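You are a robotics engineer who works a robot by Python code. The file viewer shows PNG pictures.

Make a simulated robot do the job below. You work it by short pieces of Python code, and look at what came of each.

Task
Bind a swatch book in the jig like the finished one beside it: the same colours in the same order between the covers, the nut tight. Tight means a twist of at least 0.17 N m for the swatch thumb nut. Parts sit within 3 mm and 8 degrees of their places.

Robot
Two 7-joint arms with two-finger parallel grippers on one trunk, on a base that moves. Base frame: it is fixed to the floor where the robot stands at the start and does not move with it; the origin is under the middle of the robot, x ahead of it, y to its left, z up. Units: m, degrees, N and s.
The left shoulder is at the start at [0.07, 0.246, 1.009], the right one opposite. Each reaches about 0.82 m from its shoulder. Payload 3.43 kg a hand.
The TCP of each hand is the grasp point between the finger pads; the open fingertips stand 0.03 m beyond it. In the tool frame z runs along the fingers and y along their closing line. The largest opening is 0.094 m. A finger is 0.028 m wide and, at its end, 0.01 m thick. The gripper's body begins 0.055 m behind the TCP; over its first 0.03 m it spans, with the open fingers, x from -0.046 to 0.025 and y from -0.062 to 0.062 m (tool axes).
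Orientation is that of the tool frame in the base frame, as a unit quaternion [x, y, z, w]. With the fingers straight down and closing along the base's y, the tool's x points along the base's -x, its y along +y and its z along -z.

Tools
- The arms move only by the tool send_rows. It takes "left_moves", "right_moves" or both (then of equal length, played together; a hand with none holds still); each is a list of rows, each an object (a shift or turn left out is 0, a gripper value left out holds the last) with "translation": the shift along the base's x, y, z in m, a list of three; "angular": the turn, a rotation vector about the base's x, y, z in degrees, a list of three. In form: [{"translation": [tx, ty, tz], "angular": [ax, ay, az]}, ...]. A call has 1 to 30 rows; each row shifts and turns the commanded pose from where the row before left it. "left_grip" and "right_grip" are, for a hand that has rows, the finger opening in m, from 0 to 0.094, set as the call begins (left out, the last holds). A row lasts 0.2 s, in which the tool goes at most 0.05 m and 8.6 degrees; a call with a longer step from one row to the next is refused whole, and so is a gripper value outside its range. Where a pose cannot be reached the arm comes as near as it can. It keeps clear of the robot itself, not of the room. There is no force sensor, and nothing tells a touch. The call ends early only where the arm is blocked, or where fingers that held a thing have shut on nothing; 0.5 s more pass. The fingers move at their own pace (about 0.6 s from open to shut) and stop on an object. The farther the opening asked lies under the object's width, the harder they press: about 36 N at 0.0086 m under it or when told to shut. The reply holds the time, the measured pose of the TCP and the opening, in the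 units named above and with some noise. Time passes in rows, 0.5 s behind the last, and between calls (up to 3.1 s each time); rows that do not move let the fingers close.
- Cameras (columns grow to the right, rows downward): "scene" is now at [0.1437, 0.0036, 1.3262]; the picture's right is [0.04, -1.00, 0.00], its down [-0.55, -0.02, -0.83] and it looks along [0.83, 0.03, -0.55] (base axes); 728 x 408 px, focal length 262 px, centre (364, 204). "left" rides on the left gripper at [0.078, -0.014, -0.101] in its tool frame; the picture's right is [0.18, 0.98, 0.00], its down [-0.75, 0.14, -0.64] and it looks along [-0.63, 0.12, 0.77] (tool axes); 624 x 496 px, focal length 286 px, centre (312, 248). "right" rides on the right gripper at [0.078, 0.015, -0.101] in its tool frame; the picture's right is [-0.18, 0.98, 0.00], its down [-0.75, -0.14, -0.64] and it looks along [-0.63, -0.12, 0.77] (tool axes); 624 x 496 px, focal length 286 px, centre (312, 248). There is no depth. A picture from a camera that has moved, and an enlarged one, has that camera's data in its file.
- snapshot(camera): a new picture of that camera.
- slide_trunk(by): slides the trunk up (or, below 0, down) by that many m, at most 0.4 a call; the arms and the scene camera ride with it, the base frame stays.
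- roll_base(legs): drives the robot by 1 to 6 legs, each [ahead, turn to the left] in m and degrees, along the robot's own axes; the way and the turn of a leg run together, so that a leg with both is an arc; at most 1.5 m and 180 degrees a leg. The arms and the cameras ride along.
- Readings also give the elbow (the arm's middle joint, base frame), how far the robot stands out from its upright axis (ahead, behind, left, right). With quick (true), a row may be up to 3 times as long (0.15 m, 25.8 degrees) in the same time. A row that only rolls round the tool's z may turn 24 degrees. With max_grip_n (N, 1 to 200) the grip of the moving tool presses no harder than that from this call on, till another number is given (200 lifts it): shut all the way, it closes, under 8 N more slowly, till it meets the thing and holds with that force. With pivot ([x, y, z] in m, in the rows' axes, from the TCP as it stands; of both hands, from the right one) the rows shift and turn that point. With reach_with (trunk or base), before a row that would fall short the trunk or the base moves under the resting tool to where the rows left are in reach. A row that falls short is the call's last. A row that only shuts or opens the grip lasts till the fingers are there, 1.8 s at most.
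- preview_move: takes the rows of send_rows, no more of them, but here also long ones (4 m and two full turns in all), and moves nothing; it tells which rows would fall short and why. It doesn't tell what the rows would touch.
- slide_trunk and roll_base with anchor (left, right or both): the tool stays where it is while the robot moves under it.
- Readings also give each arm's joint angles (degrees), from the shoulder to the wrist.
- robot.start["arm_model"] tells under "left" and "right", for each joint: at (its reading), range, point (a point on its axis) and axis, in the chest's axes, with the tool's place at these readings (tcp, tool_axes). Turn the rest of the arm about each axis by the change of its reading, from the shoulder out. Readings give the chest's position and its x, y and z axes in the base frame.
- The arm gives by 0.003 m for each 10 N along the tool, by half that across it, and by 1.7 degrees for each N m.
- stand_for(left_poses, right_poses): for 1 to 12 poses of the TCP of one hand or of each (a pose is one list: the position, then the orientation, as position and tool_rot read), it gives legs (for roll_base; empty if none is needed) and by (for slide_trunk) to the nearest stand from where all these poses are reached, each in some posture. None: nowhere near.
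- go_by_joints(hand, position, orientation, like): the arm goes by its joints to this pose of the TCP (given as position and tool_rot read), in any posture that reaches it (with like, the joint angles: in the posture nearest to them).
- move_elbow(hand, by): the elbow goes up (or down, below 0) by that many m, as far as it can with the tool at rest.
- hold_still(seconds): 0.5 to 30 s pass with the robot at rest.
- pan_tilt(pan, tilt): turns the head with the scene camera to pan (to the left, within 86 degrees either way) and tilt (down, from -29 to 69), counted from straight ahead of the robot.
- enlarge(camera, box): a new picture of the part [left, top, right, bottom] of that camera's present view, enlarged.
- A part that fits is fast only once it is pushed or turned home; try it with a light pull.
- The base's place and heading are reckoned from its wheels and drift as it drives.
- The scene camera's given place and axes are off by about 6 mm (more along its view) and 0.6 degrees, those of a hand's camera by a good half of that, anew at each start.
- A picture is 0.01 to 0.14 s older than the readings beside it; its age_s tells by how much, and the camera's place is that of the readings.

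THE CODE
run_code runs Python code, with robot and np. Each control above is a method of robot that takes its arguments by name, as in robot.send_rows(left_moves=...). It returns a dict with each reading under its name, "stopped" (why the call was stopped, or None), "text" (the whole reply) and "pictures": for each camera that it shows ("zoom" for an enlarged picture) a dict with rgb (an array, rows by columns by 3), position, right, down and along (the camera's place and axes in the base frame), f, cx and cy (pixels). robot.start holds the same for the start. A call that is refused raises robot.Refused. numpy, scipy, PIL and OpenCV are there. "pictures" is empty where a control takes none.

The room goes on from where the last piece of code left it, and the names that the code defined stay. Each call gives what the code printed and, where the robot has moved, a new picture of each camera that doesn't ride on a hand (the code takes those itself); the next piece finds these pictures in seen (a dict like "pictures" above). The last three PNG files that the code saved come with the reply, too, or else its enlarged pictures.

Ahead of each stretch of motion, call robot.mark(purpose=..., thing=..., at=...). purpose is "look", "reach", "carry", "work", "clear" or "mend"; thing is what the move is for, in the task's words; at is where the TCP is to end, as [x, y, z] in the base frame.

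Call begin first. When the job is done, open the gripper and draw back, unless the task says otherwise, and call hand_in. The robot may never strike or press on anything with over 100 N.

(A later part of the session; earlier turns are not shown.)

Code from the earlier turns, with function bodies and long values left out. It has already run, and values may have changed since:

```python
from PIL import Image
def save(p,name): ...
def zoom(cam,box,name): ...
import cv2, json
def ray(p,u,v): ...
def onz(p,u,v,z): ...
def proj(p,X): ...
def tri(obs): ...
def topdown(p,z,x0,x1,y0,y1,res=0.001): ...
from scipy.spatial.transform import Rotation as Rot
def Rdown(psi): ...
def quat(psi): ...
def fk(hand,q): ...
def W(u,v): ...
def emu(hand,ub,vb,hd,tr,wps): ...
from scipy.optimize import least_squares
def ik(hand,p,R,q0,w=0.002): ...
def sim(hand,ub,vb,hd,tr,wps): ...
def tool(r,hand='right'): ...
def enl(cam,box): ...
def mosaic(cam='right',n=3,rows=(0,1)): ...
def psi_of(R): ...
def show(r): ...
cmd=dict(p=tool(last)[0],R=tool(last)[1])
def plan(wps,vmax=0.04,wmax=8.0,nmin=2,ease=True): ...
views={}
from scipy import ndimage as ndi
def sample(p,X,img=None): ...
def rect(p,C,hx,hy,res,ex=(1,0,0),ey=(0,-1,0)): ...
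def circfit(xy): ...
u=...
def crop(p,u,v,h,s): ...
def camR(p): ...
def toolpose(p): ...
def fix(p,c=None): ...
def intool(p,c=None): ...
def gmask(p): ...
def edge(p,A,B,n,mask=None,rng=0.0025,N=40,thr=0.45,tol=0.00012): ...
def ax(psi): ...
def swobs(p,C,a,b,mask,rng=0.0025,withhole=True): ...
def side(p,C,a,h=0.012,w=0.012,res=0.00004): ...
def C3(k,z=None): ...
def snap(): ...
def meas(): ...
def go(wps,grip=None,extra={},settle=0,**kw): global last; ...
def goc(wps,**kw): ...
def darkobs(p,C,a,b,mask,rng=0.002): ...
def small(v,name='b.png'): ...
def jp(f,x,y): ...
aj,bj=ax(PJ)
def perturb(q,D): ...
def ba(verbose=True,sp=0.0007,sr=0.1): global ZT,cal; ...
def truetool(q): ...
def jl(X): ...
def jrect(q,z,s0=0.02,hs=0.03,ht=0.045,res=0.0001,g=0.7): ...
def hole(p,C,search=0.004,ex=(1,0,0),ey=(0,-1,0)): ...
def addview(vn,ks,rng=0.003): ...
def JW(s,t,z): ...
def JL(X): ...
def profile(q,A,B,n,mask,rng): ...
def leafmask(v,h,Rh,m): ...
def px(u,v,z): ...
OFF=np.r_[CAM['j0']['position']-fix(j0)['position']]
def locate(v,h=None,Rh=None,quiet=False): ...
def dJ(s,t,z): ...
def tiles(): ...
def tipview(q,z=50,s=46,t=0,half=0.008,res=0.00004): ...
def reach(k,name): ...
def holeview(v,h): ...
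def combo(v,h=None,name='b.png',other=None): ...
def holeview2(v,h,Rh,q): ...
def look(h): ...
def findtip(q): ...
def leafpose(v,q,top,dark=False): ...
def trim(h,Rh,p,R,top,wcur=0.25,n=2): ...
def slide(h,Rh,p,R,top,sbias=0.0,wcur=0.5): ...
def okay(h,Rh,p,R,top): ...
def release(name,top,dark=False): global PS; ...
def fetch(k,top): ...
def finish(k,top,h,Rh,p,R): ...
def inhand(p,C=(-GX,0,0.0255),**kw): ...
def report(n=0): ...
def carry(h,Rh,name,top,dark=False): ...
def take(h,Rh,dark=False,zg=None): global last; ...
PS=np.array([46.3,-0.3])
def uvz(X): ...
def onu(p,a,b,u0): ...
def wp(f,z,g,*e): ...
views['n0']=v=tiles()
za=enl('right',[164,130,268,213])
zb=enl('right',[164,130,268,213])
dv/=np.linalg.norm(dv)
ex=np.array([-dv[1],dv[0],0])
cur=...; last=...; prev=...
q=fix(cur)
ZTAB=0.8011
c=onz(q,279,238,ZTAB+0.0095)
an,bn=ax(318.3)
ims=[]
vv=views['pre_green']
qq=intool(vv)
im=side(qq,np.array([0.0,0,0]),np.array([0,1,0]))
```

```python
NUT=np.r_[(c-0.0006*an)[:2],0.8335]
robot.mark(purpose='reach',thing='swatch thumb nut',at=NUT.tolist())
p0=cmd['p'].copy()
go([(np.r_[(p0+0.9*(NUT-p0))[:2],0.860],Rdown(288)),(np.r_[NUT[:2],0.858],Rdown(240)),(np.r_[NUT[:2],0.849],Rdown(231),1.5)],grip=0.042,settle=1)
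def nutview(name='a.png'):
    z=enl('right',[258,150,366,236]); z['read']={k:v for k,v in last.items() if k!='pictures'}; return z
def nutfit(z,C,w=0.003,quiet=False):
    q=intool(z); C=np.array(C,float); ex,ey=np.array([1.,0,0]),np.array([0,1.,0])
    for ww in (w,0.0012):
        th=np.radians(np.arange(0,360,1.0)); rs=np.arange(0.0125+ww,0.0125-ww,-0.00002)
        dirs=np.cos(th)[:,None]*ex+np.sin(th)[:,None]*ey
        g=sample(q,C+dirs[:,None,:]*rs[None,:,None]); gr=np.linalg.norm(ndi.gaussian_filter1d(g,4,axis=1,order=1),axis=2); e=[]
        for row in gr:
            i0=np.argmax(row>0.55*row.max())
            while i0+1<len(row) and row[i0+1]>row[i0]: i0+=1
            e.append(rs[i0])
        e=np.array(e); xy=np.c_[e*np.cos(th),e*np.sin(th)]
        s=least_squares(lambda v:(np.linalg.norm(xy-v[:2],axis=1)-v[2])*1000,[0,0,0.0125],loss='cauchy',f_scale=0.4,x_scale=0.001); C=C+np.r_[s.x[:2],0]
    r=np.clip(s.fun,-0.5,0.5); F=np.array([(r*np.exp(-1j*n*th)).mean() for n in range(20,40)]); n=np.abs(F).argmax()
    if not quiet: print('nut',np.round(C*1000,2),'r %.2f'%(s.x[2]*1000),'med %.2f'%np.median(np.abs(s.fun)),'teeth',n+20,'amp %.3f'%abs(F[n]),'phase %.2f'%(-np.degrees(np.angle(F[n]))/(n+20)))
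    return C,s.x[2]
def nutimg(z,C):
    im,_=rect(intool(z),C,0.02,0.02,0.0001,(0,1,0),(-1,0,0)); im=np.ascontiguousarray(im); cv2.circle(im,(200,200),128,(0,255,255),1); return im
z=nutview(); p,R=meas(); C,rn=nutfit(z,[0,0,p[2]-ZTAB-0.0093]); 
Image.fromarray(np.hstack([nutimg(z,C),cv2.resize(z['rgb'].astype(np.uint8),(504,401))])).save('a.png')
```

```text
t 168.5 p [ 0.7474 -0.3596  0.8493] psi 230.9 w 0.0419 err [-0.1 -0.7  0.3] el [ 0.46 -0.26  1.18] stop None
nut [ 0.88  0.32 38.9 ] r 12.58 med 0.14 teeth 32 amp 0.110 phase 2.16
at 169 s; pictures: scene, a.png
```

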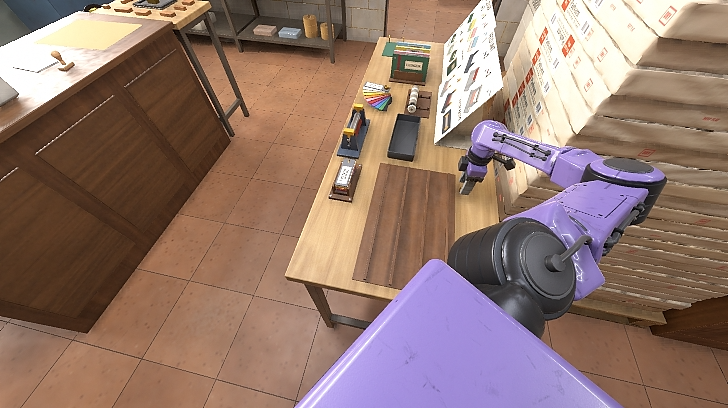

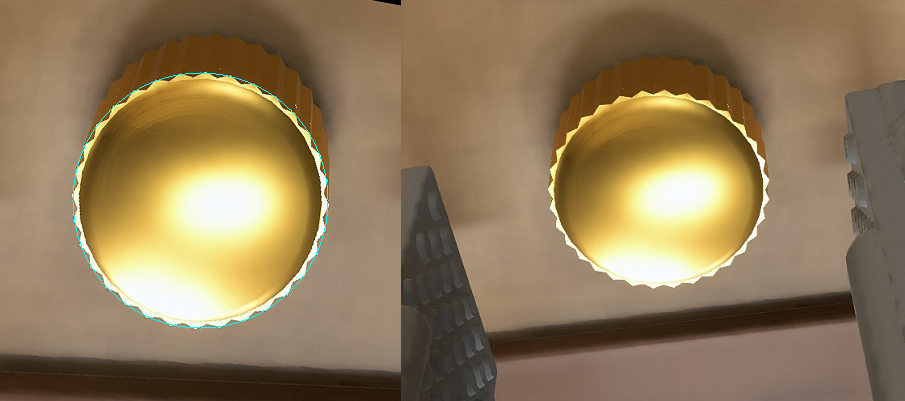

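```python
go([(cmd['p']+cmd['R']@((C-[0,0,0.0228])*[0.7,0.5,1]),cmd['R'])],nmin=3,settle=1)
z=nutview(); p,R=meas(); C,rn=nutfit(z,[0,0,p[2]-ZTAB-0.0093])
assert abs(C[0])<0.002 and abs(C[1])<0.002 and 0.0215<C[2]<0.0245
last=robot.send_rows(right_moves=[{'translation':[0,0,0]}],right_grip=0.0,max_grip_n=25); report()
z=nutview(); C,rn=nutfit(z,[C[0],0,C[2]-0.0007])
Image.fromarray(np.hstack([nutimg(z,C),cv2.resize(z['rgb'].astype(np.uint8),(504,401))])).save('a.png')
```

```text
t 169.8 p [ 0.7482 -0.3605  0.832 ] psi 231.0 w 0.0419 err [ 1.1 -1.2 -0.9] el [ 0.47 -0.27  1.18] stop None
nut [ 0.06  0.22 21.63] r 12.55 med 0.13 teeth 32 amp 0.105 phase 2.20
t 171.1 p [ 0.7477 -0.3604  0.8313] psi 231.0 w 0.0241 err [ 0.7 -1.1 -1.6] el [ 0.47 -0.26  1.18] stop None
nut [ 0.79  0.01 20.93] r 12.47 med 0.24 teeth 32 amp 0.048 phase 1.49
at 171 s; pictures: scene, a.png
```

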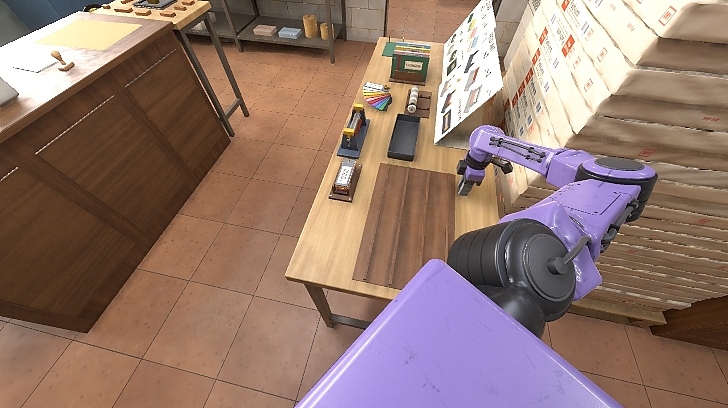

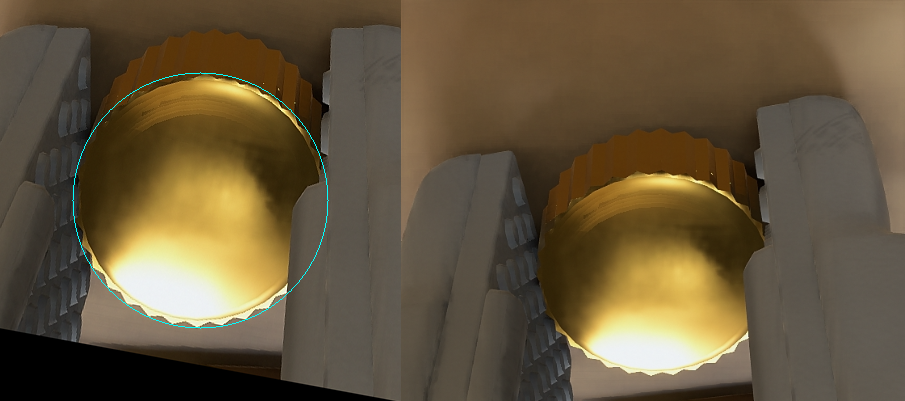

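```python
NC=C.copy(); ZN0=z
T=JW(PS[0]-0.5,PS[1]+1.0,50+28+30.5); p0=cmd['p'].copy(); ps0=231
def wps(pe):
    def wp(f,z,g,*e): return (np.r_[(p0+f*(T-p0))[:2],z],Rdown(ps0+g*(pe-ps0)),*e)
    return [wp(0.01,p0[2]+0.022,0,1.3),wp(0.2,0.90,0.17),wp(0.55,T[2]+0.016,0.55),wp(0.995,T[2]+0.012,1),wp(1,T[2],1,1.5)]
for pe in (385,378,372,365,358):
    t=robot.preview_move(right_moves=plan(wps(pe))+[{'translation':[0,0,-0.036]}])['text']; print(pe,t[:110])
pe=370
robot.mark(purpose='carry',thing='swatch thumb nut',at=JW(PS[0],PS[1],77).tolist())
go(wps(pe),settle=1); print(last['right_joint angles'])
views['n1']=v=tiles(); z=nutview(); C,rn=nutfit(z,NC,0.0015)
Image.fromarray(v['rgb'][200:1300,300:2200]).resize((1140,660),Image.LANCZOS).save('a.png')
save(enl('scene',[301,135,401,205]),'b.png')
```

```text
385 every row is in reach
378 every row is in reach
372 every row is in reach
365 every row is in reach
358 every row is in reach
t 176.1 p [ 1.0101 -0.0598  0.9206] psi 9.9 w 0.0241 err [-0.8  1.9 -1. ] el [ 0.7  -0.12  1.23] stop None
[95.4, 49.9, 55.2, 56.3, -46.5, -79.0, -151.1]
nut [ 0.73  0.2  20.93] r 12.51 med 0.36 teeth 32 amp 0.052 phase 2.29
at 176 s; pictures: scene, a.png, b.png
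```

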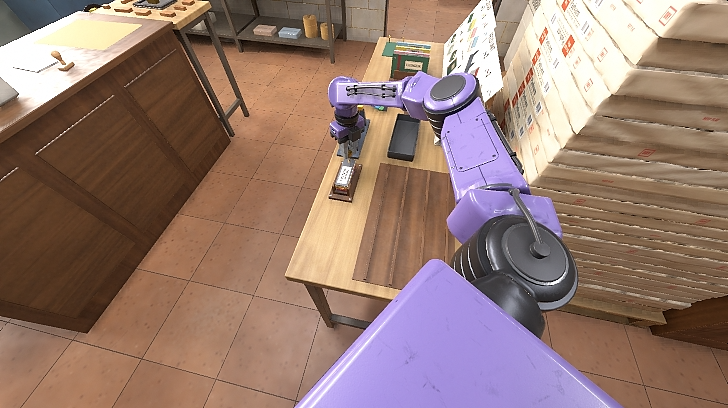

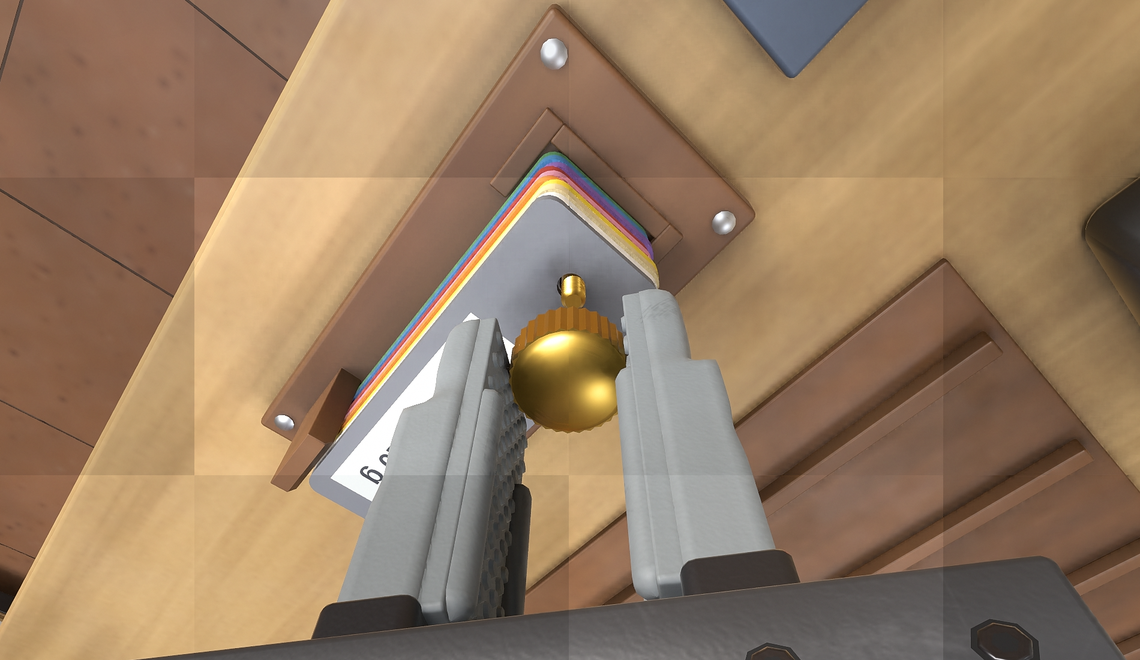

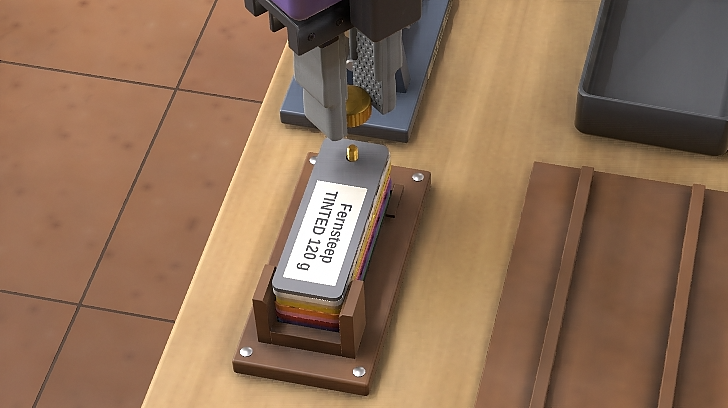

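```python
SC={k:JW(s,t,0.2) for k,(s,t) in dict(FL=(77,33),FR=(77,-33),NL=(-77,33),NR=(-77,-33)).items()}
def screw(q,X,mk):
    im,G=rect(q,X,0.0075,0.0075,0.00005,-aj,-bj); uv=proj(q,X+0.0035*np.array([aj,-aj,bj,-bj])).astype(int); Hh,Ww=q['rgb'].shape[:2]
    if not((uv>4).all() and (uv<[Ww-4,Hh-4]).all()) or mk[uv[:,1],uv[:,0]].any(): return None
    f=im.astype(float)+1; m=(f[...,2]/f[...,0]>0.8)&(f.mean(2)>60); m=ndi.binary_fill_holes(ndi.binary_opening(m,iterations=2)); lab,n=ndi.label(m)
    if not lab[150,150]: return None
    m=lab==lab[150,150]; b=m&~ndi.binary_erosion(m); c,r,e=circfit(G[b][:,:2])
    if not 0.003<r<0.0039 or e>0.2: return None
    return proj(q,np.r_[c,X[2]])
for vn in ('j4','rel_pink swatch','rel_blue swatch'):
    _,_,qq=locate(views[vn],quiet=True); mk=np.zeros(qq['rgb'].shape[:2],np.uint8)
    print(vn,{k:np.round(JL(onz(qq,*u,X[2]))[:2],2) for k,X in SC.items() if (u:=screw(qq,X,mk)) is not None})
def locate2(v,Cn=None):
    mk=cv2.erode(gmask(v),np.ones((45,45),np.uint8)); x=np.r_[OFF,0,0,0]; f0_=fix(v)
    for it in range(2):
        q=perturb(f0_,x); o={k:u for k,X in SC.items() if (u:=screw(q,X,mk)) is not None}
        def f(x):
            q=perturb(f0_,x); return np.r_[np.ravel([(onz(q,*u,SC[k][2])-SC[k])[:2]/0.00012 for k,u in o.items()]),(x[:3]-OFF)/0.001,np.degrees(x[3:])/0.07]
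        s=least_squares(f,x,loss='soft_l1',x_scale='jac'); x=s.x
    q=perturb(f0_,x); p,R=truetool(q)
    print('loc2',list(o),np.round(s.fun[:-6]*0.12,2),'off',np.round(x[:3]*1000,2),np.round(np.degrees(x[3:]),2))
    print('  tool',np.round(JL(p),2),'true-cmd',np.round(JL(p)-JL(cmd['p']),2),'psi %.2f'%psi_of(R),'cmd %.2f'%psi_of(cmd['R']),'tilt',np.round(np.degrees([-R[:,2]@aj,R[:,2]@bj]),2),'tips',np.round(JL(p+R@[0,0,0.03]),2))
    if Cn is not None: print('  nut top',np.round(JL(p+R@Cn),2))
    return p,R,q
p,R,q=locate2(v,C)
im,_=rect(q,JW(40,0,41.8),0.03,0.025,0.000125,-aj,-bj)
Image.fromarray(np.hstack([tipview(q,s=PS[0],t=PS[1]),im,nutimg(z,C)])).save('a.png')
```

```text
j4 {'FL': array([77.06, 33.29]), 'FR': array([ 77.25, -32.87]), 'NR': array([-77.08, -33.21])}
rel_pink swatch {'FL': array([77.1 , 33.18]), 'FR': array([ 77.19, -32.93])}
rel_blue swatch {'FL': array([77.08, 33.32]), 'FR': array([ 77.25, -32.82]), 'NR': array([-77.02, -33.15])}
loc2 ['FL', 'FR', 'NL'] [ 0.07  0.12 -0.03 -0.05 -0.02 -0.03] off [-1.19 -2.46 -1.04] [-0.01  0.01 -0.04]
  tool [ 44.52  -1.05 106.52] true-cmd [-1.2  -1.71 -1.98] psi 9.81 cmd 10.00 tilt [0.27 0.13] tips [44.66 -0.98 76.52]
  nut top [45.23 -0.56 85.59]
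at 176 s; pictures: a.png
```

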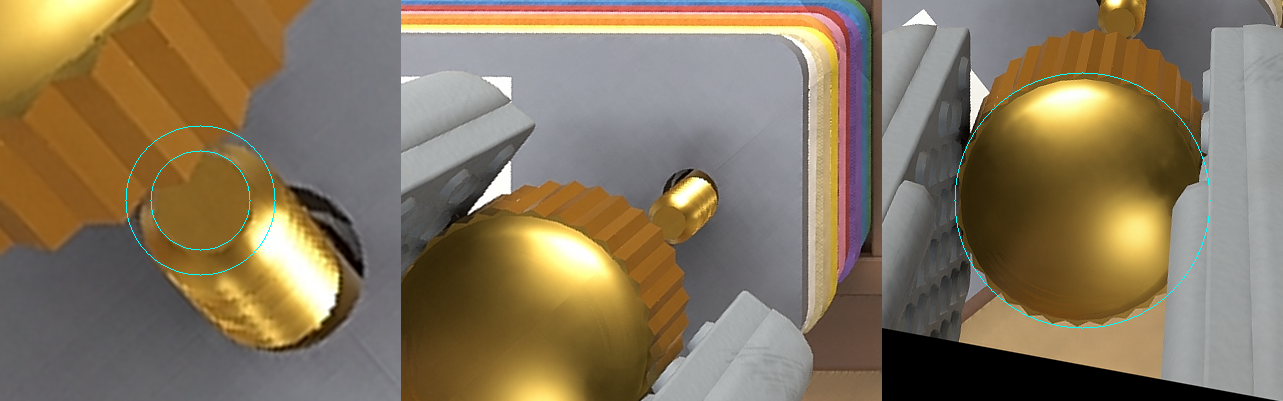

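```python
SC={k:JW(s,t,0.2) for k,(s,t) in dict(FL=(77.0,33.2),FR=(77.12,-32.85),NL=(-77.12,32.85),NR=(-77.0,-33.2)).items()}
NC=np.array([0.0005,0.0001,0.021])
p0=cmd['p'].copy()
go([(p0+dJ(1.1,0.2,-19),Rdown(384),2),(p0+dJ(1.1,0.2,-24.8),Rdown(384),2)],settle=1,ease=False); print(last['right_joint angles'])
def nutlook():
    v=tiles(); z=nutview(); C,rn=nutfit(z,NC,0.0015); p,R,q=locate2(v,NC)
    s=enl('scene',[322,145,374,205])['rgb'].astype(np.uint8); s=cv2.resize(s[:,184:544],(354,401))
    a=np.array(Image.fromarray(v['rgb'][:1260,500:2000]).resize((477,401),Image.LANCZOS))
    Image.fromarray(np.hstack([a,nutimg(z,NC),s])).save('a.png'); return v,z,p,R,q
v,z,p,R,q=nutlook(); ZN1=z
```

```text
t 177.3 p [ 1.0114 -0.0629  0.897 ] psi 23.8 w 0.0241 err [-0.5 -0.6  0.2] el [ 0.71 -0.12  1.22] stop None
[91.2, 48.4, 56.9, 52.8, -46.9, -77.1, -167.3]
nut [ 1.04  0.14 21.  ] r 12.43 med 0.30 teeth 32 amp 0.042 phase 2.50
loc2 ['FL', 'FR', 'NL'] [ 0.03  0.02  0.04  0.   -0.06 -0.02] off [-1.49 -1.81 -0.95] [-0.03 -0.01 -0.11]
  tool [46.88 -2.22 82.95] true-cmd [ 0.06 -3.07 -0.75] psi 23.70 cmd 24.00 tilt [ 0.07 -0.01] tips [46.92 -2.22 52.95]
  nut top [47.21 -1.81 61.96]
at 177 s; pictures: scene, a.png
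```

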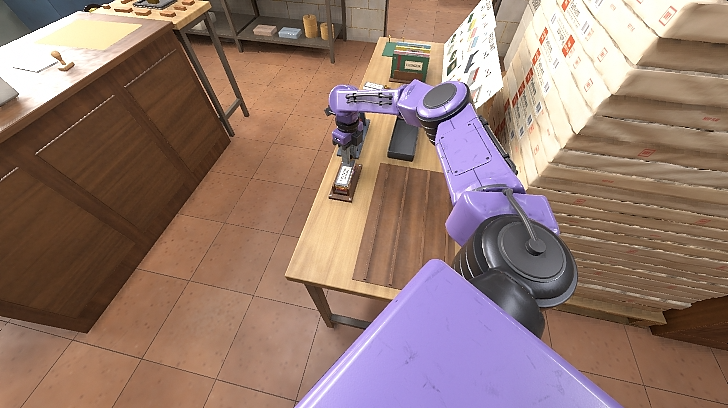

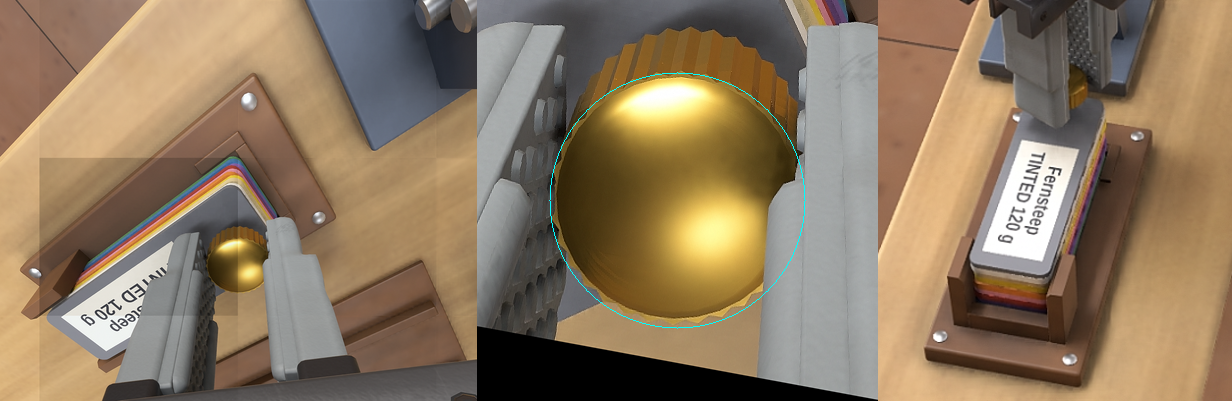

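```python
p0=cmd['p'].copy()
go([(p0+dJ(-0.7,1.2,-1.5),cmd['R'],1),(p0+dJ(-0.7,1.2,-5),cmd['R'],2)],settle=1,ease=False)
v,z,p,R,q=nutlook()
```

```text
t 178.2 p [ 1.0113 -0.059   0.8943] psi 23.9 w 0.0241 err [-0.9  1.9  2.5] el [ 0.7  -0.11  1.21] stop None
nut [ 0.94  0.17 21.  ] r 12.45 med 0.30 teeth 32 amp 0.064 phase 2.32
loc2 ['FL', 'FR', 'NL'] [ 0.02  0.01 -0.04 -0.04  0.04  0.03] off [-1.09 -2.89 -1.11] [0.01 0.01 0.06]
  tool [45.34 -0.04 80.13] true-cmd [-0.78 -2.1   1.43] psi 23.92 cmd 24.00 tilt [ 0.19 -0.03] tips [45.44 -0.06 50.13]
  nut top [45.71  0.36 59.13]
at 178 s; pictures: scene, a.png
```

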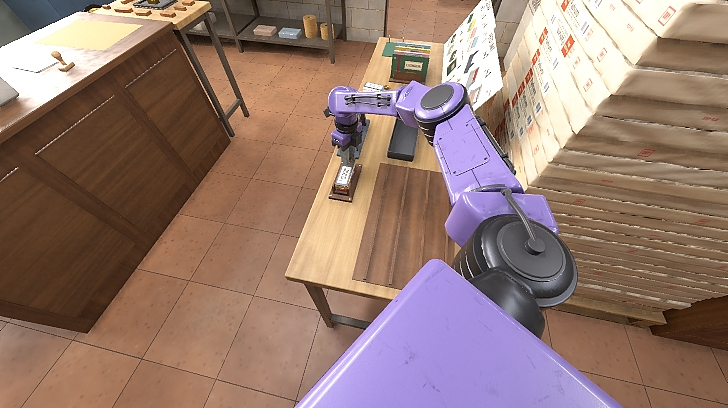

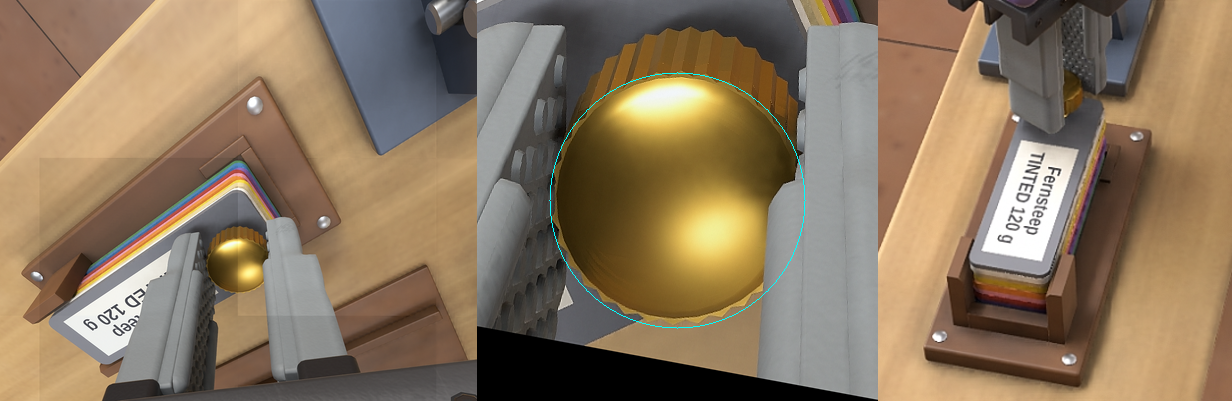

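```python
p0=cmd['p'].copy()
go([(p0+dJ(0.25,-0.3,-2),cmd['R'],2)],settle=1,ease=False)
v,z,p,R,q=nutlook(); print(last['right_joint angles'],last['chest position'])
```

```text
t 178.8 p [ 1.0114 -0.0587  0.894 ] psi 23.8 w 0.0241 err [-0.7  2.6  4.2] el [ 0.71 -0.11  1.21] stop None
nut [ 0.96  0.08 21.  ] r 12.46 med 0.32 teeth 32 amp 0.057 phase 2.14
loc2 ['FL', 'FR', 'NL'] [ 0.02  0.01 -0.05 -0.04  0.05  0.04] off [-1.15 -3.   -0.96] [0.01 0.02 0.09]
  tool [45.3   0.12 79.98] true-cmd [-1.07 -1.64  3.28] psi 23.90 cmd 24.00 tilt [ 0.28 -0.01] tips [45.45  0.11 49.98]
  nut top [45.7   0.53 58.98]
[90.4, 47.5, 56.8, 51.7, -46.7, -76.6, -167.7] [0.3158, 0.2413, 1.229]
at 179 s; pictures: scene, a.png
```

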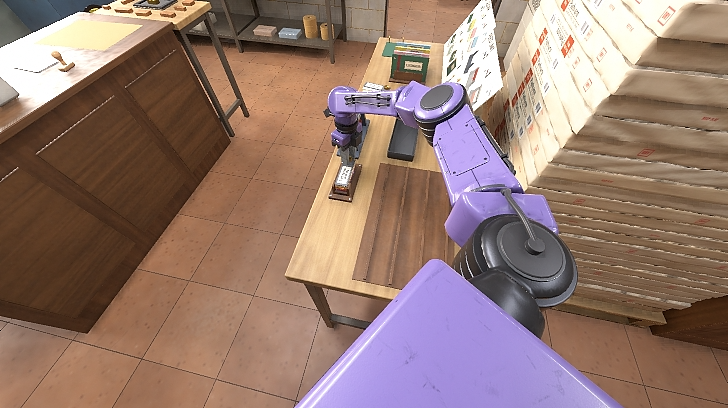

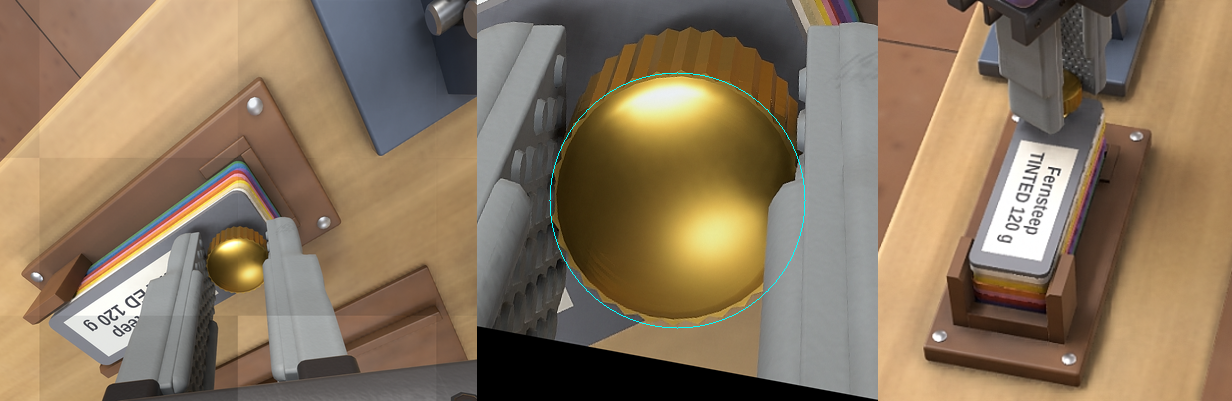

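```python
robot.mark(purpose='work',thing='swatch thumb nut',at=JW(PS[0],PS[1],73).tolist())
PSI=384.0
p0=cmd['p'].copy(); R0_=cmd['R'].copy(); e=np.array([NC[0],NC[1],0])
def wpn(dpsi,d): Rn=Rdown(PSI+dpsi); return (p0+R0_@e-Rn@e+d,Rn)
go([wpn(-16,dJ(0.3,-0.4,1.5)),wpn(-50,dJ(0.3,-0.4,1.3)),wpn(-90,dJ(0.3,-0.4,1.0))],ease=False); PSI-=90
v,z,p,R,q=nutlook(); print(last['right_joint angles'])
```

```text
t 181.8 p [ 1.0136 -0.0609  0.89  ] psi 293.8 w 0.0238 err [ 1.2  0.3 -0.8] el [ 0.71 -0.1   1.22] stop None
nut [ 0.19  0.01 21.  ] r 12.98 med 0.29 teeth 31 amp 0.046 phase 1.11
loc2 [] [] off [ 1.03 -1.59  0.37] [0. 0. 0.]
  tool [49.05  2.55 77.27] true-cmd [ 2.49  0.48 -0.43] psi 293.79 cmd 294.00 tilt [ 0.07 -0.09] tips [49.09  2.5  47.27]
  nut top [49.49  2.22 56.27]
[94.3, 45.1, 46.6, 51.7, -39.8, -72.5, -80.7]
at 182 s; pictures: scene, a.png
```

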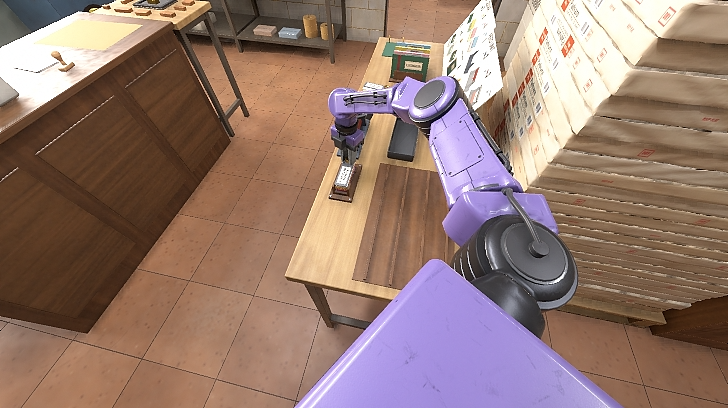

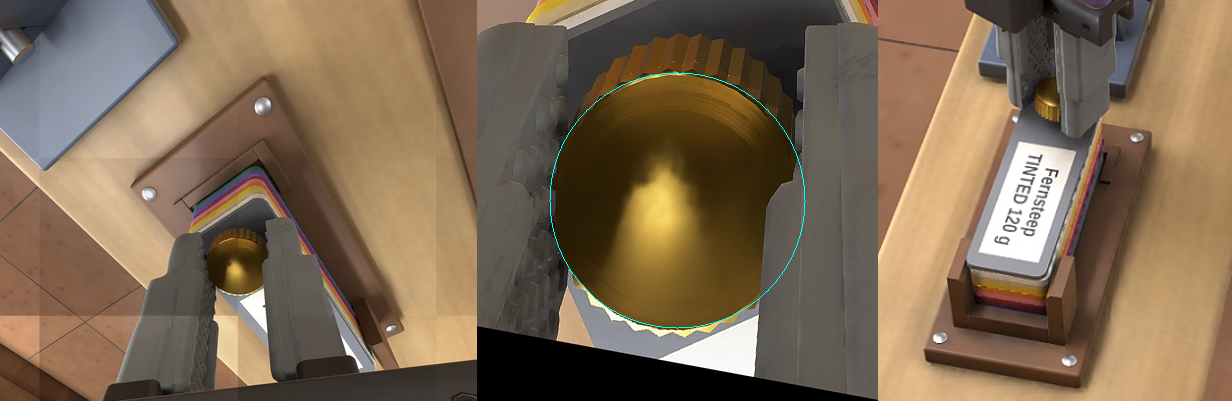

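```python
def screw(q,X,mk):
    im,G=rect(q,X,0.011,0.011,0.00005,-aj,-bj); Hh,Ww=q['rgb'].shape[:2]
    f=im.astype(float)+1; m=(f[...,2]/f[...,0]>0.8)&(f.mean(2)>60); m=ndi.binary_fill_holes(ndi.binary_opening(m,iterations=2)); lab,n=ndi.label(m)
    for i in range(1,n+1):
        m=lab==i
        if not 11000<m.sum()<19000: continue
        b=m&~ndi.binary_erosion(m); c,r,e=circfit(G[b][:,:2])
        if 0.003<r<0.0039 and e<0.2: return proj(q,np.r_[c,X[2]])
def coverpose(v,q,zc_=41.8):
    m=gmask(v); out={}
    for k,(A,B,n) in {'+':(JW(-50,20,zc_),JW(52,20,zc_),bj),'-':(JW(-50,-20,zc_),JW(52,-20,zc_),-bj),'h':(JW(60,-12,zc_),JW(60,12,zc_),-aj)}.items():
        e=edge(q,A,B,n,m,0.003,N=80,thr=0.3)
        if e is not None: E=np.array([JL(x)[:2] for x in e]); d=E[1]-E[0]; out[k]=(np.round(E,1).tolist(),round(float(np.degrees(np.arctan2(d[1],d[0]))-(90 if k=='h' else 0)),2))
    print('  cover',out)
p,R,q=locate2(v,NC); coverpose(v,q)
im,_=rect(q,JW(10,0,41.8),0.075,0.032,0.00014,-aj,-bj); Image.fromarray((255*(im/255.)**0.75).astype(np.uint8)).save('a.png')
save(enl('scene',[322,150,374,196]),'b.png')
```

```text
loc2 ['FL', 'FR', 'NR'] [ 0.04 -0.01 -0.05 -0.05  0.03  0.05] off [-2.28  0.19 -0.96] [0.  0.  0.2]
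  tool [45.24  1.45 75.94] true-cmd [-1.32 -0.61 -1.76] psi 293.98 cmd 294.00 tilt [ 0.07 -0.09] tips [45.27  1.4  45.94]
  nut top [45.68  1.12 54.94]
  cover {'h': ([[61.0, -12.0], [61.1, 3.2]], -0.41)}
at 182 s; pictures: a.png, b.png
```

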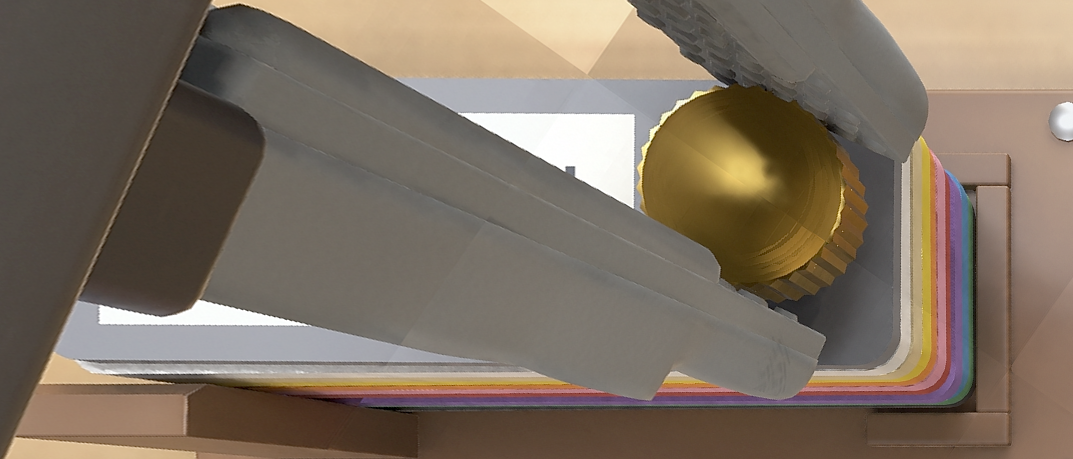

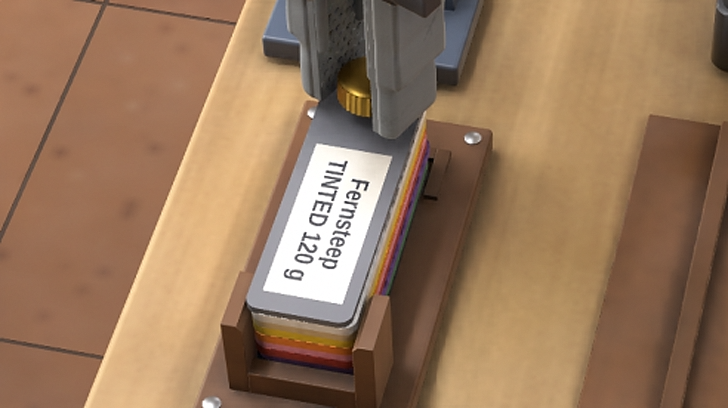

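```python
def bignut(z,g=0.55):
    im,_=rect(intool(z),NC,0.017,0.02,0.00006,(0,1,0),(-1,0,0)); im=np.ascontiguousarray((255*(im/255.)**g).astype(np.uint8))
    for y in range(33,667,50): cv2.line(im,(0,y),(15,y),(0,255,0),1)
    return im
ZN2=z
Image.fromarray(np.hstack([bignut(ZN0),bignut(z)])).save('a.png')
s=enl('scene',[338,152,362,170]); save(s,'b.png')
```

```text
at 182 s; pictures: a.png, b.png
```

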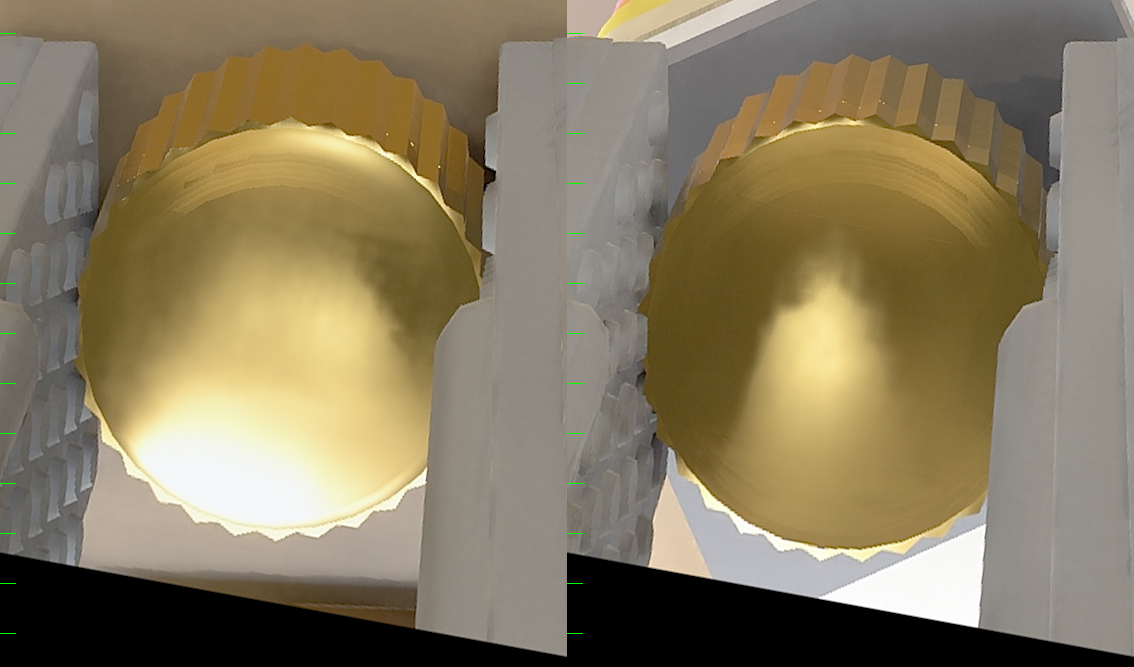

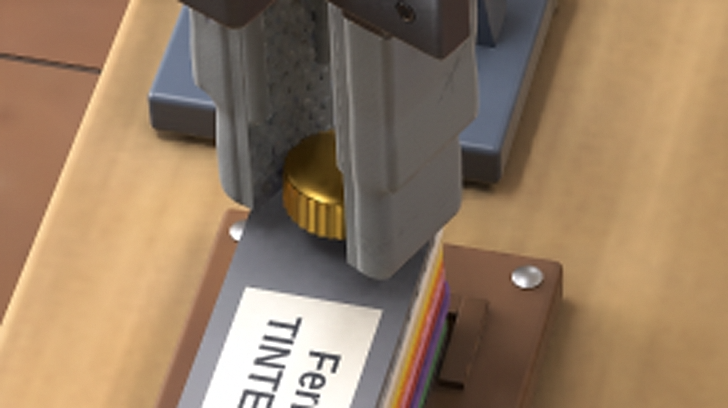

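```python
from scipy.optimize import minimize
def nutmodel(x,Ro=13.0,Ri=12.2,Hn=9.3):
    k=np.arange(65); a=np.radians(x[5])+k*np.pi/32; r=np.where(k%2==0,Ro,Ri); P=np.c_[r*np.cos(a),r*np.sin(a),np.zeros(65)]
    am=np.degrees((a[:-1]+a[1:])/2)%360; top=(am<62)|(am>305)|((am>138)&(am<245)); bot=(am<55)|(am>318)
    A=np.r_[P[:-1][top],P[:-1][bot]+[0,0,Hn]]; B=np.r_[P[1:][top],P[1:][bot]+[0,0,Hn]]
    R=Rot.from_rotvec(np.radians([x[3],x[4],0])).as_matrix(); return (A@R.T+x[:3])/1000,(B@R.T+x[:3])/1000
def nutpose(z,x0,dims=(13,12.2,9.3),free=False,phases=(0,2.8,5.6,8.4),tilts=(0,)):
    q=intool(z); g=np.log(z['rgb'].astype(float)+15); best=None
    GS={s:np.stack([ndi.gaussian_filter(g,(s,s,0),order=o) for o in((0,1,0),(1,0,0))],-1).reshape(*g.shape[:2],6).astype(np.float32) for s in (2.5,1.2)}
    def sc(x,s):
        A,B=nutmodel(x[:6],*(x[6:] if free else dims)); a,b=proj(q,A),proj(q,B); d=b-a; n=np.c_[-d[:,1],d[:,0]]/np.linalg.norm(d,axis=1)[:,None]
        pts=(a[:,None]+d[:,None]*np.linspace(0.2,0.8,4)[None,:,None]-0.5)
        G=np.stack([ndi.map_coordinates(GS[s][...,c],[pts[...,1],pts[...,0]],order=1) for c in range(6)],-1).reshape(len(a),4,3,2)
        al=np.linalg.norm((G*n[:,None,None,:]).sum(-1),axis=-1); mag=np.sqrt((G**2).sum((-1,-2)))+1e-6
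        return -np.mean(np.sqrt(al)*(al/mag)**6)+(0.5*((x[2]-x0[2])**2+(x[3]-x0[3])**2+(x[4]-x0[4])**2) if free else 0)
    for ph in phases:
      for tl in tilts:
        x=np.r_[x0[:5],ph,dims if free else []]; x[4]+=tl
        for s in (2.5,1.2,1.2):
            st=np.r_[0.3,0.3,0.6,1.5,1.5,1.0,0.1,0.1,0.3][:len(x)]*(1 if s>2 else 0.4)
            r=minimize(sc,x,args=(s,),method='Nelder-Mead',options=dict(initial_simplex=np.vstack([x,x+np.diag(st)]),xatol=0.005,fatol=1e-6,maxfev=900)); x=r.x
        if best is None or r.fun<best.fun: best=r
    print('nut pose',np.round(best.x,2),'score %.4f'%best.fun); return best.x
def drawnut(z,x,dims):
    im=np.ascontiguousarray((255*(z['rgb']/255.)**0.6).astype(np.uint8)); A,B=nutmodel(x,*dims)
    for a in proj(intool(z),A): cv2.circle(im,tuple(int(t) for t in a),1,(0,0,255),-1)
    return im[120:496,140:500]
xa=nutpose(ZN0,[0.5,0.1,21,0,0],free=True); dims=tuple(xa[6:])
xa=nutpose(ZN0,[0.5,0.1,21,0,0],dims); xb=nutpose(ZN1,[0.5,0.1,21,0,0],dims); xc=nutpose(ZN2,[0,0.1,21,0,0],dims,tilts=(-4.5,4.5))
Image.fromarray(np.hstack([drawnut(ZN0,xa,dims),drawnut(ZN1,xb,dims),drawnut(ZN2,xc,dims)])).save('a.png')
Rn=Rot.from_rotvec(np.radians([xc[3],xc[4],0])).as_matrix(); print('top',JL(p+R@xc[:3]/1000),'bottom',JL(p+R@(xc[:3]+Rn@[0,0,dims[2]])/1000))
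```

```text
nut pose [ 0.8   0.05 21.    0.01 -0.    2.03 12.73 12.23  9.11] score -0.4635
nut pose [ 0.78  0.05 21.03  0.27 -0.    2.05] score -0.4649
nut pose [ 0.15 -0.08 22.28  0.23  0.62  2.02] score -0.3927
nut pose [ 0.02 -0.12 21.96 -0.59 -4.94 -4.7 ] score -0.4198
top [45.3329  1.5141 53.9828] bottom [44.5907  1.7356 44.9053]
at 182 s; pictures: a.png
```

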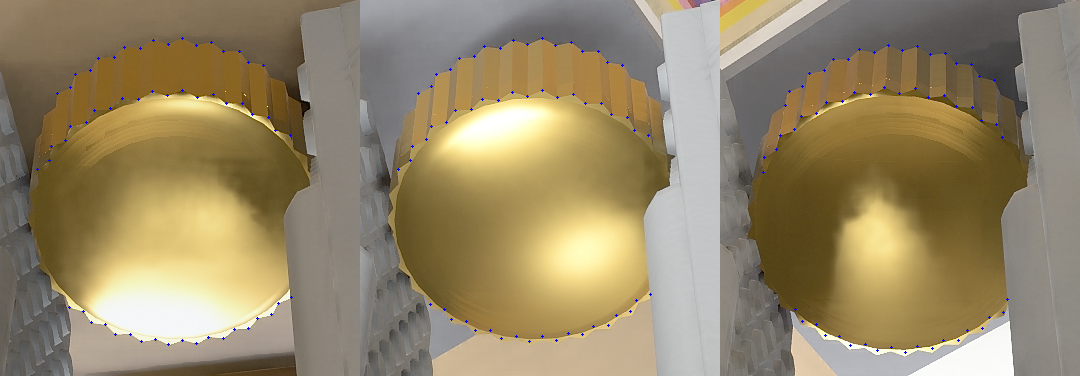

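```python
def scenecal():
    s=enl('scene',[322,150,374,202]); o={}
    for k,X in SC.items():
        for sh in ([0,0.008,0],[0,0.004,0],[-0.004,0.008,0]):
            u=screw(s,X+sh,None)
            if u is not None: o[k]=u; break
    def f(x):
        q=perturb(s,x); return np.r_[np.ravel([(proj(q,SC[k])-u)/0.4 for k,u in o.items()]),x[:3]/0.006,np.degrees(x[3:])/0.6]
    r=least_squares(f,np.zeros(6),x_scale='jac'); print(list(o),np.round(r.fun,1)); return r.x,s
xs,s=scenecal()
sz=perturb(enl('scene',[338,152,362,170]),xs)
def nutworld(x,k):
    cam=intool(ZN2)['position']*1000; Rn=Rot.from_rotvec(np.radians([x[3],x[4],0])).as_matrix(); a=np.radians(np.arange(0,360,11.25)+x[5])
    P=np.r_[np.c_[dims[0]*np.cos(a),dims[0]*np.sin(a),0*a],np.c_[dims[0]*np.cos(a),dims[0]*np.sin(a),0*a+dims[2]],[[0,0,0],[0,0,dims[2]]]]@Rn.T+x[:3]
    return p+((cam+(P-cam)*k)/1000)@R.T
ims=[]
for k in (0.975,0.99,1.005):
    im=cv2.resize((255*(sz['rgb']/255.)**0.7).astype(np.uint8),None,fx=2,fy=2,interpolation=cv2.INTER_CUBIC); P=nutworld(xc,k); print(k,JL(P[-2]),JL(P[-1]))
    for u in proj(sz,P[:-2]): cv2.circle(im,tuple(int(t*2) for t in u),1,(0,255,255),-1)
    for u in proj(sz,[JW(23.9,16.1,41.8),JW(23.9,-14.0,41.8)]): cv2.circle(im,tuple(int(t*2) for t in u),2,(255,0,0),-1)
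    ims.append(im[220:660,450:850])
Image.fromarray(np.hstack(ims)).save('a.png')
```

```text
['FR', 'NL', 'NR'] [-0.1 -0.1  0.5  0.  -0.4  0.   0.4 -0.6 -0.9 -0.9  0.1  0.1]
0.975 [46.8958  0.4097 57.0089] [46.1721  0.6257 48.1584]
0.99 [45.9581  1.0723 55.1933] [45.2232  1.2917 46.2065]
1.005 [45.0203  1.7349 53.3776] [44.2744  1.9576 44.2547]
at 182 s; pictures: a.png
```

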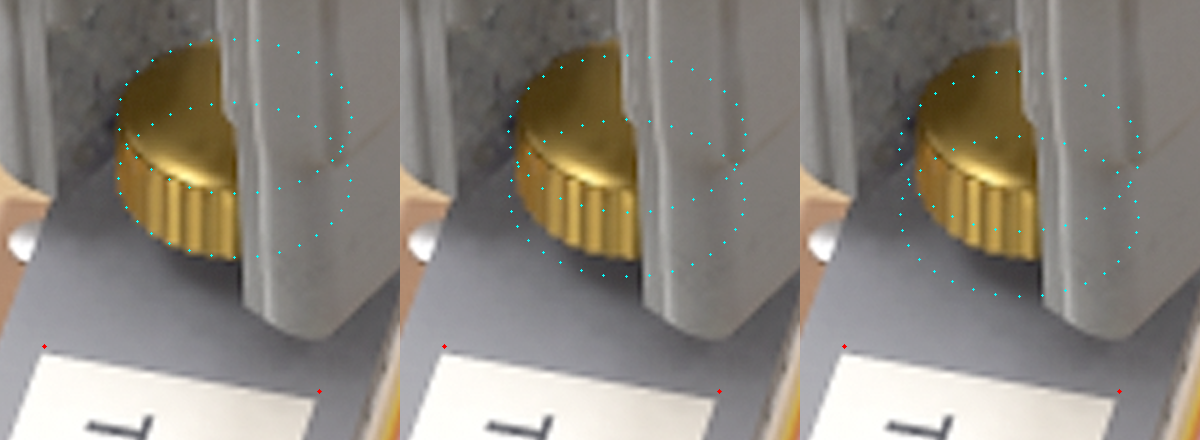

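```python
KS=0.975; dims=tuple(np.array(dims)*KS); print(dims)
robot.mark(purpose='mend',thing='swatch thumb nut',at=JW(46.2,0.2,77).tolist())
last=robot.send_rows(right_moves=[{'translation':[0,0,0]}],right_grip=0.034); report()
def nutlook(x0,tilts=(0,)):
    v=tiles(); z=nutview(); p,R,q=locate2(v); x=nutpose(z,x0,dims,tilts=tilts)
    Rn=Rot.from_rotvec(np.radians([x[3],x[4],0])).as_matrix(); print('  nut top',np.round(JL(p+R@x[:3]/1000),2),'knurl bottom',np.round(JL(p+R@(x[:3]+Rn@[0,0,dims[2]])/1000),2),'abs phase %.2f'%((psi_of(R)-x[5])%11.25),'q7',last['right_joint angles'][6])
    coverpose(v,q)
    s=enl('scene',[322,145,374,205])['rgb'].astype(np.uint8); s=cv2.resize(s[:,184:544],(332,376))
    a=np.array(Image.fromarray(v['rgb'][:1260,500:2000]).resize((448,376),Image.LANCZOS))
    Image.fromarray(np.hstack([a,drawnut(z,x,dims),s])).save('a.png'); return v,z,p,R,q,x
OFF=np.array([-0.5,-1.2,-0.5])*1e-3
v,z,p,R,q,x=nutlook([1.5,0.3,19,0,0],tilts=(0,-4))
```

```text
(np.float64(12.40804714342302), np.float64(11.9203198949153), np.float64(8.882727470775382))
t 182.4 p [ 1.0125 -0.0599  0.8897] psi 293.9 w 0.0336 err [ 0.1  1.4 -1.1] el [ 0.71 -0.1   1.22] stop None
loc2 ['FL', 'FR', 'NR'] [ 0.04  0.08 -0.04 -0.05  0.01 -0.03] off [-1.27 -0.27 -0.79] [ 0.02  0.04 -0.02]
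  tool [44.86  2.07 75.88] true-cmd [-1.69 -0.   -1.82] psi 293.86 cmd 294.00 tilt [0.09 0.02] tips [44.91  2.08 45.88]
nut pose [ 2.12  1.   19.19 -0.47  0.32  6.69] score -0.4127
  nut top [46.41  0.29 56.69] knurl bottom [46.43  0.2  47.81] abs phase 5.92 q7 -80.8
  cover {'+': ([[-8.7, 21.2], [28.8, 20.9]], -0.43), 'h': ([[60.9, -12.0], [61.0, 8.7]], -0.39)}
at 182 s; pictures: scene, a.png
```

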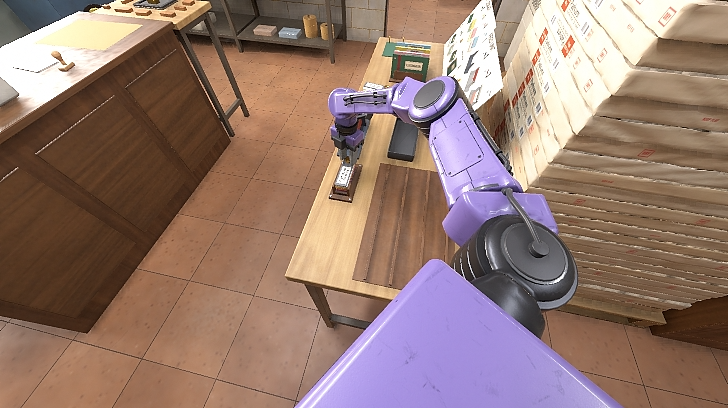

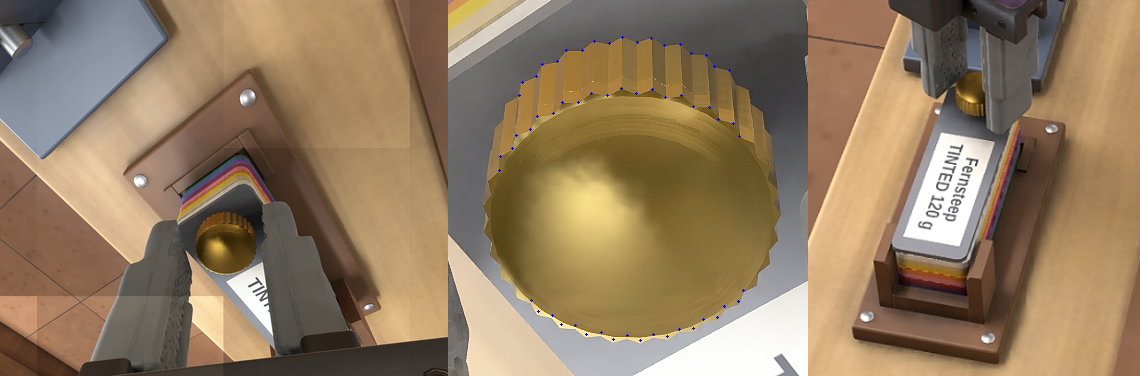

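```python
def roll(total,step=20,d=None,grip=None,extra={},pre=[]):
    global last,PSI
    rows=list(pre); rest=total; sg=np.sign(total)
    if d is not None: rows.append({'translation':d.tolist(),'angular':[0,0,sg*8]}); rest-=sg*8
    n=int(np.ceil(abs(rest)/step)); rows+=[{'angular':[0,0,rest/n]}]*n+[{'translation':[0,0,0]}]
    pv=robot.preview_move(right_moves=rows)['text']; assert 'every row' in pv,pv
    a=dict(right_moves=rows,**extra)
    if grip is not None: a['right_grip']=grip
    last=robot.send_rows(**a); PSI+=total; cmd['R']=Rdown(PSI)
    if d is not None: cmd['p']=cmd['p']+d
    report(); print(last['right_joint angles'])
roll(86,d=dJ(1.1,-1.1,2.0))
v,z,p,R,q,x=nutlook([0,0,21.3,0,0])
```

```text
t 184.1 p [ 1.0128 -0.0627  0.8909] psi 20.1 w 0.0336 err [ 0.2  0.1 -1.9] el [ 0.71 -0.11  1.21] stop None
[89.8, 47.8, 58.0, 51.6, -47.1, -77.2, -163.9]
loc2 ['FL', 'FR', 'NL'] [ 0.04  0.07  0.02 -0.02 -0.04 -0.05] off [-2.07 -1.15 -0.34] [-0.    0.01 -0.14]
  tool [46.8  -0.95 77.43] true-cmd [-0.86 -1.91 -2.27] psi 19.98 cmd 20.00 tilt [ 0.01 -0.11] tips [46.8  -1.01 47.43]
nut pose [ 1.49 -1.36 20.89  0.1   0.75  3.08] score -0.3764
  nut top [46.31  0.97 56.54] knurl bottom [46.36  1.06 47.66] abs phase 5.65 q7 -163.9
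  cover {'-': ([[19.7, -18.2], [46.8, -17.9]], 0.72), 'h': ([[60.6, 1.1], [60.7, 10.5]], -0.44)}
at 184 s; pictures: scene, a.png
```

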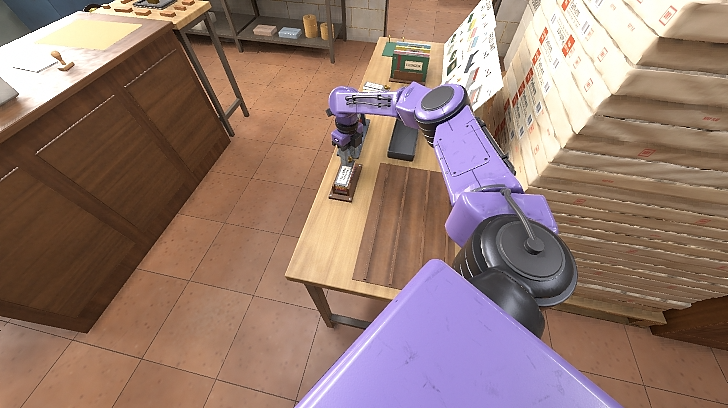

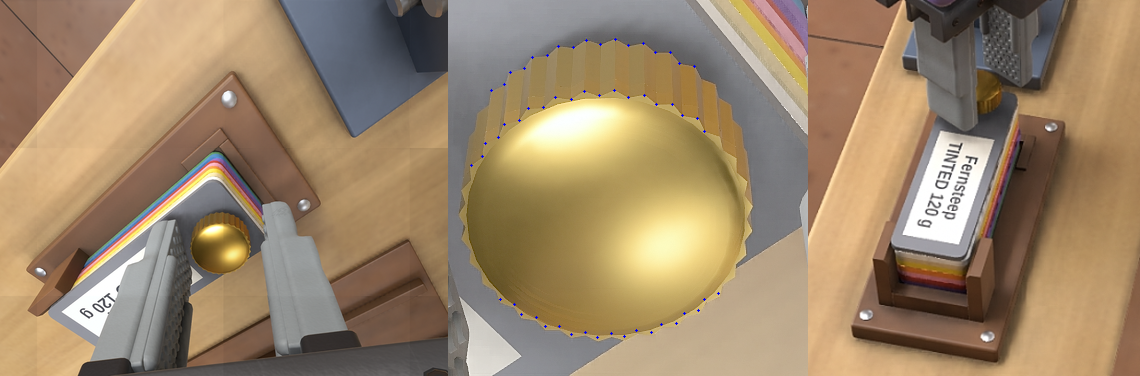

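```python
robot.mark(purpose='work',thing='swatch thumb nut',at=JW(46.2,0.3,74.5).tolist())
roll(-12)
v,z,p,R,q,x=nutlook([0,0,21.3,0,0])
```

```text
t 184.9 p [ 1.0124 -0.0609  0.8895] psi 7.9 w 0.0336 err [-0.2  1.9 -3.3] el [ 0.71 -0.11  1.21] stop None
[90.6, 47.3, 55.9, 51.2, -45.5, -76.4, -152.5]
loc2 ['FL', 'FR', 'NL'] [ 0.01 -0.02 -0.05  0.01  0.06  0.03] off [-1.28 -2.49  0.46] [0.01 0.03 0.25]
  tool [47.11 -0.77 76.93] true-cmd [-0.54 -1.73 -2.77] psi 8.13 cmd 8.00 tilt [-0.13 -0.08] tips [47.04 -0.81 46.93]
nut pose [ 2.16 -0.54 17.69 -2.48  2.44  8.56] score -0.1865
  nut top [48.05  1.21 59.23] knurl bottom [48.57  1.24 50.36] abs phase 10.82 q7 -152.5
  cover {'-': ([[9.4, -18.1], [31.3, -18.4]], -0.81), 'h': ([[61.0, -2.3], [61.1, 12.0]], -0.46)}
at 185 s; pictures: scene, a.png
```

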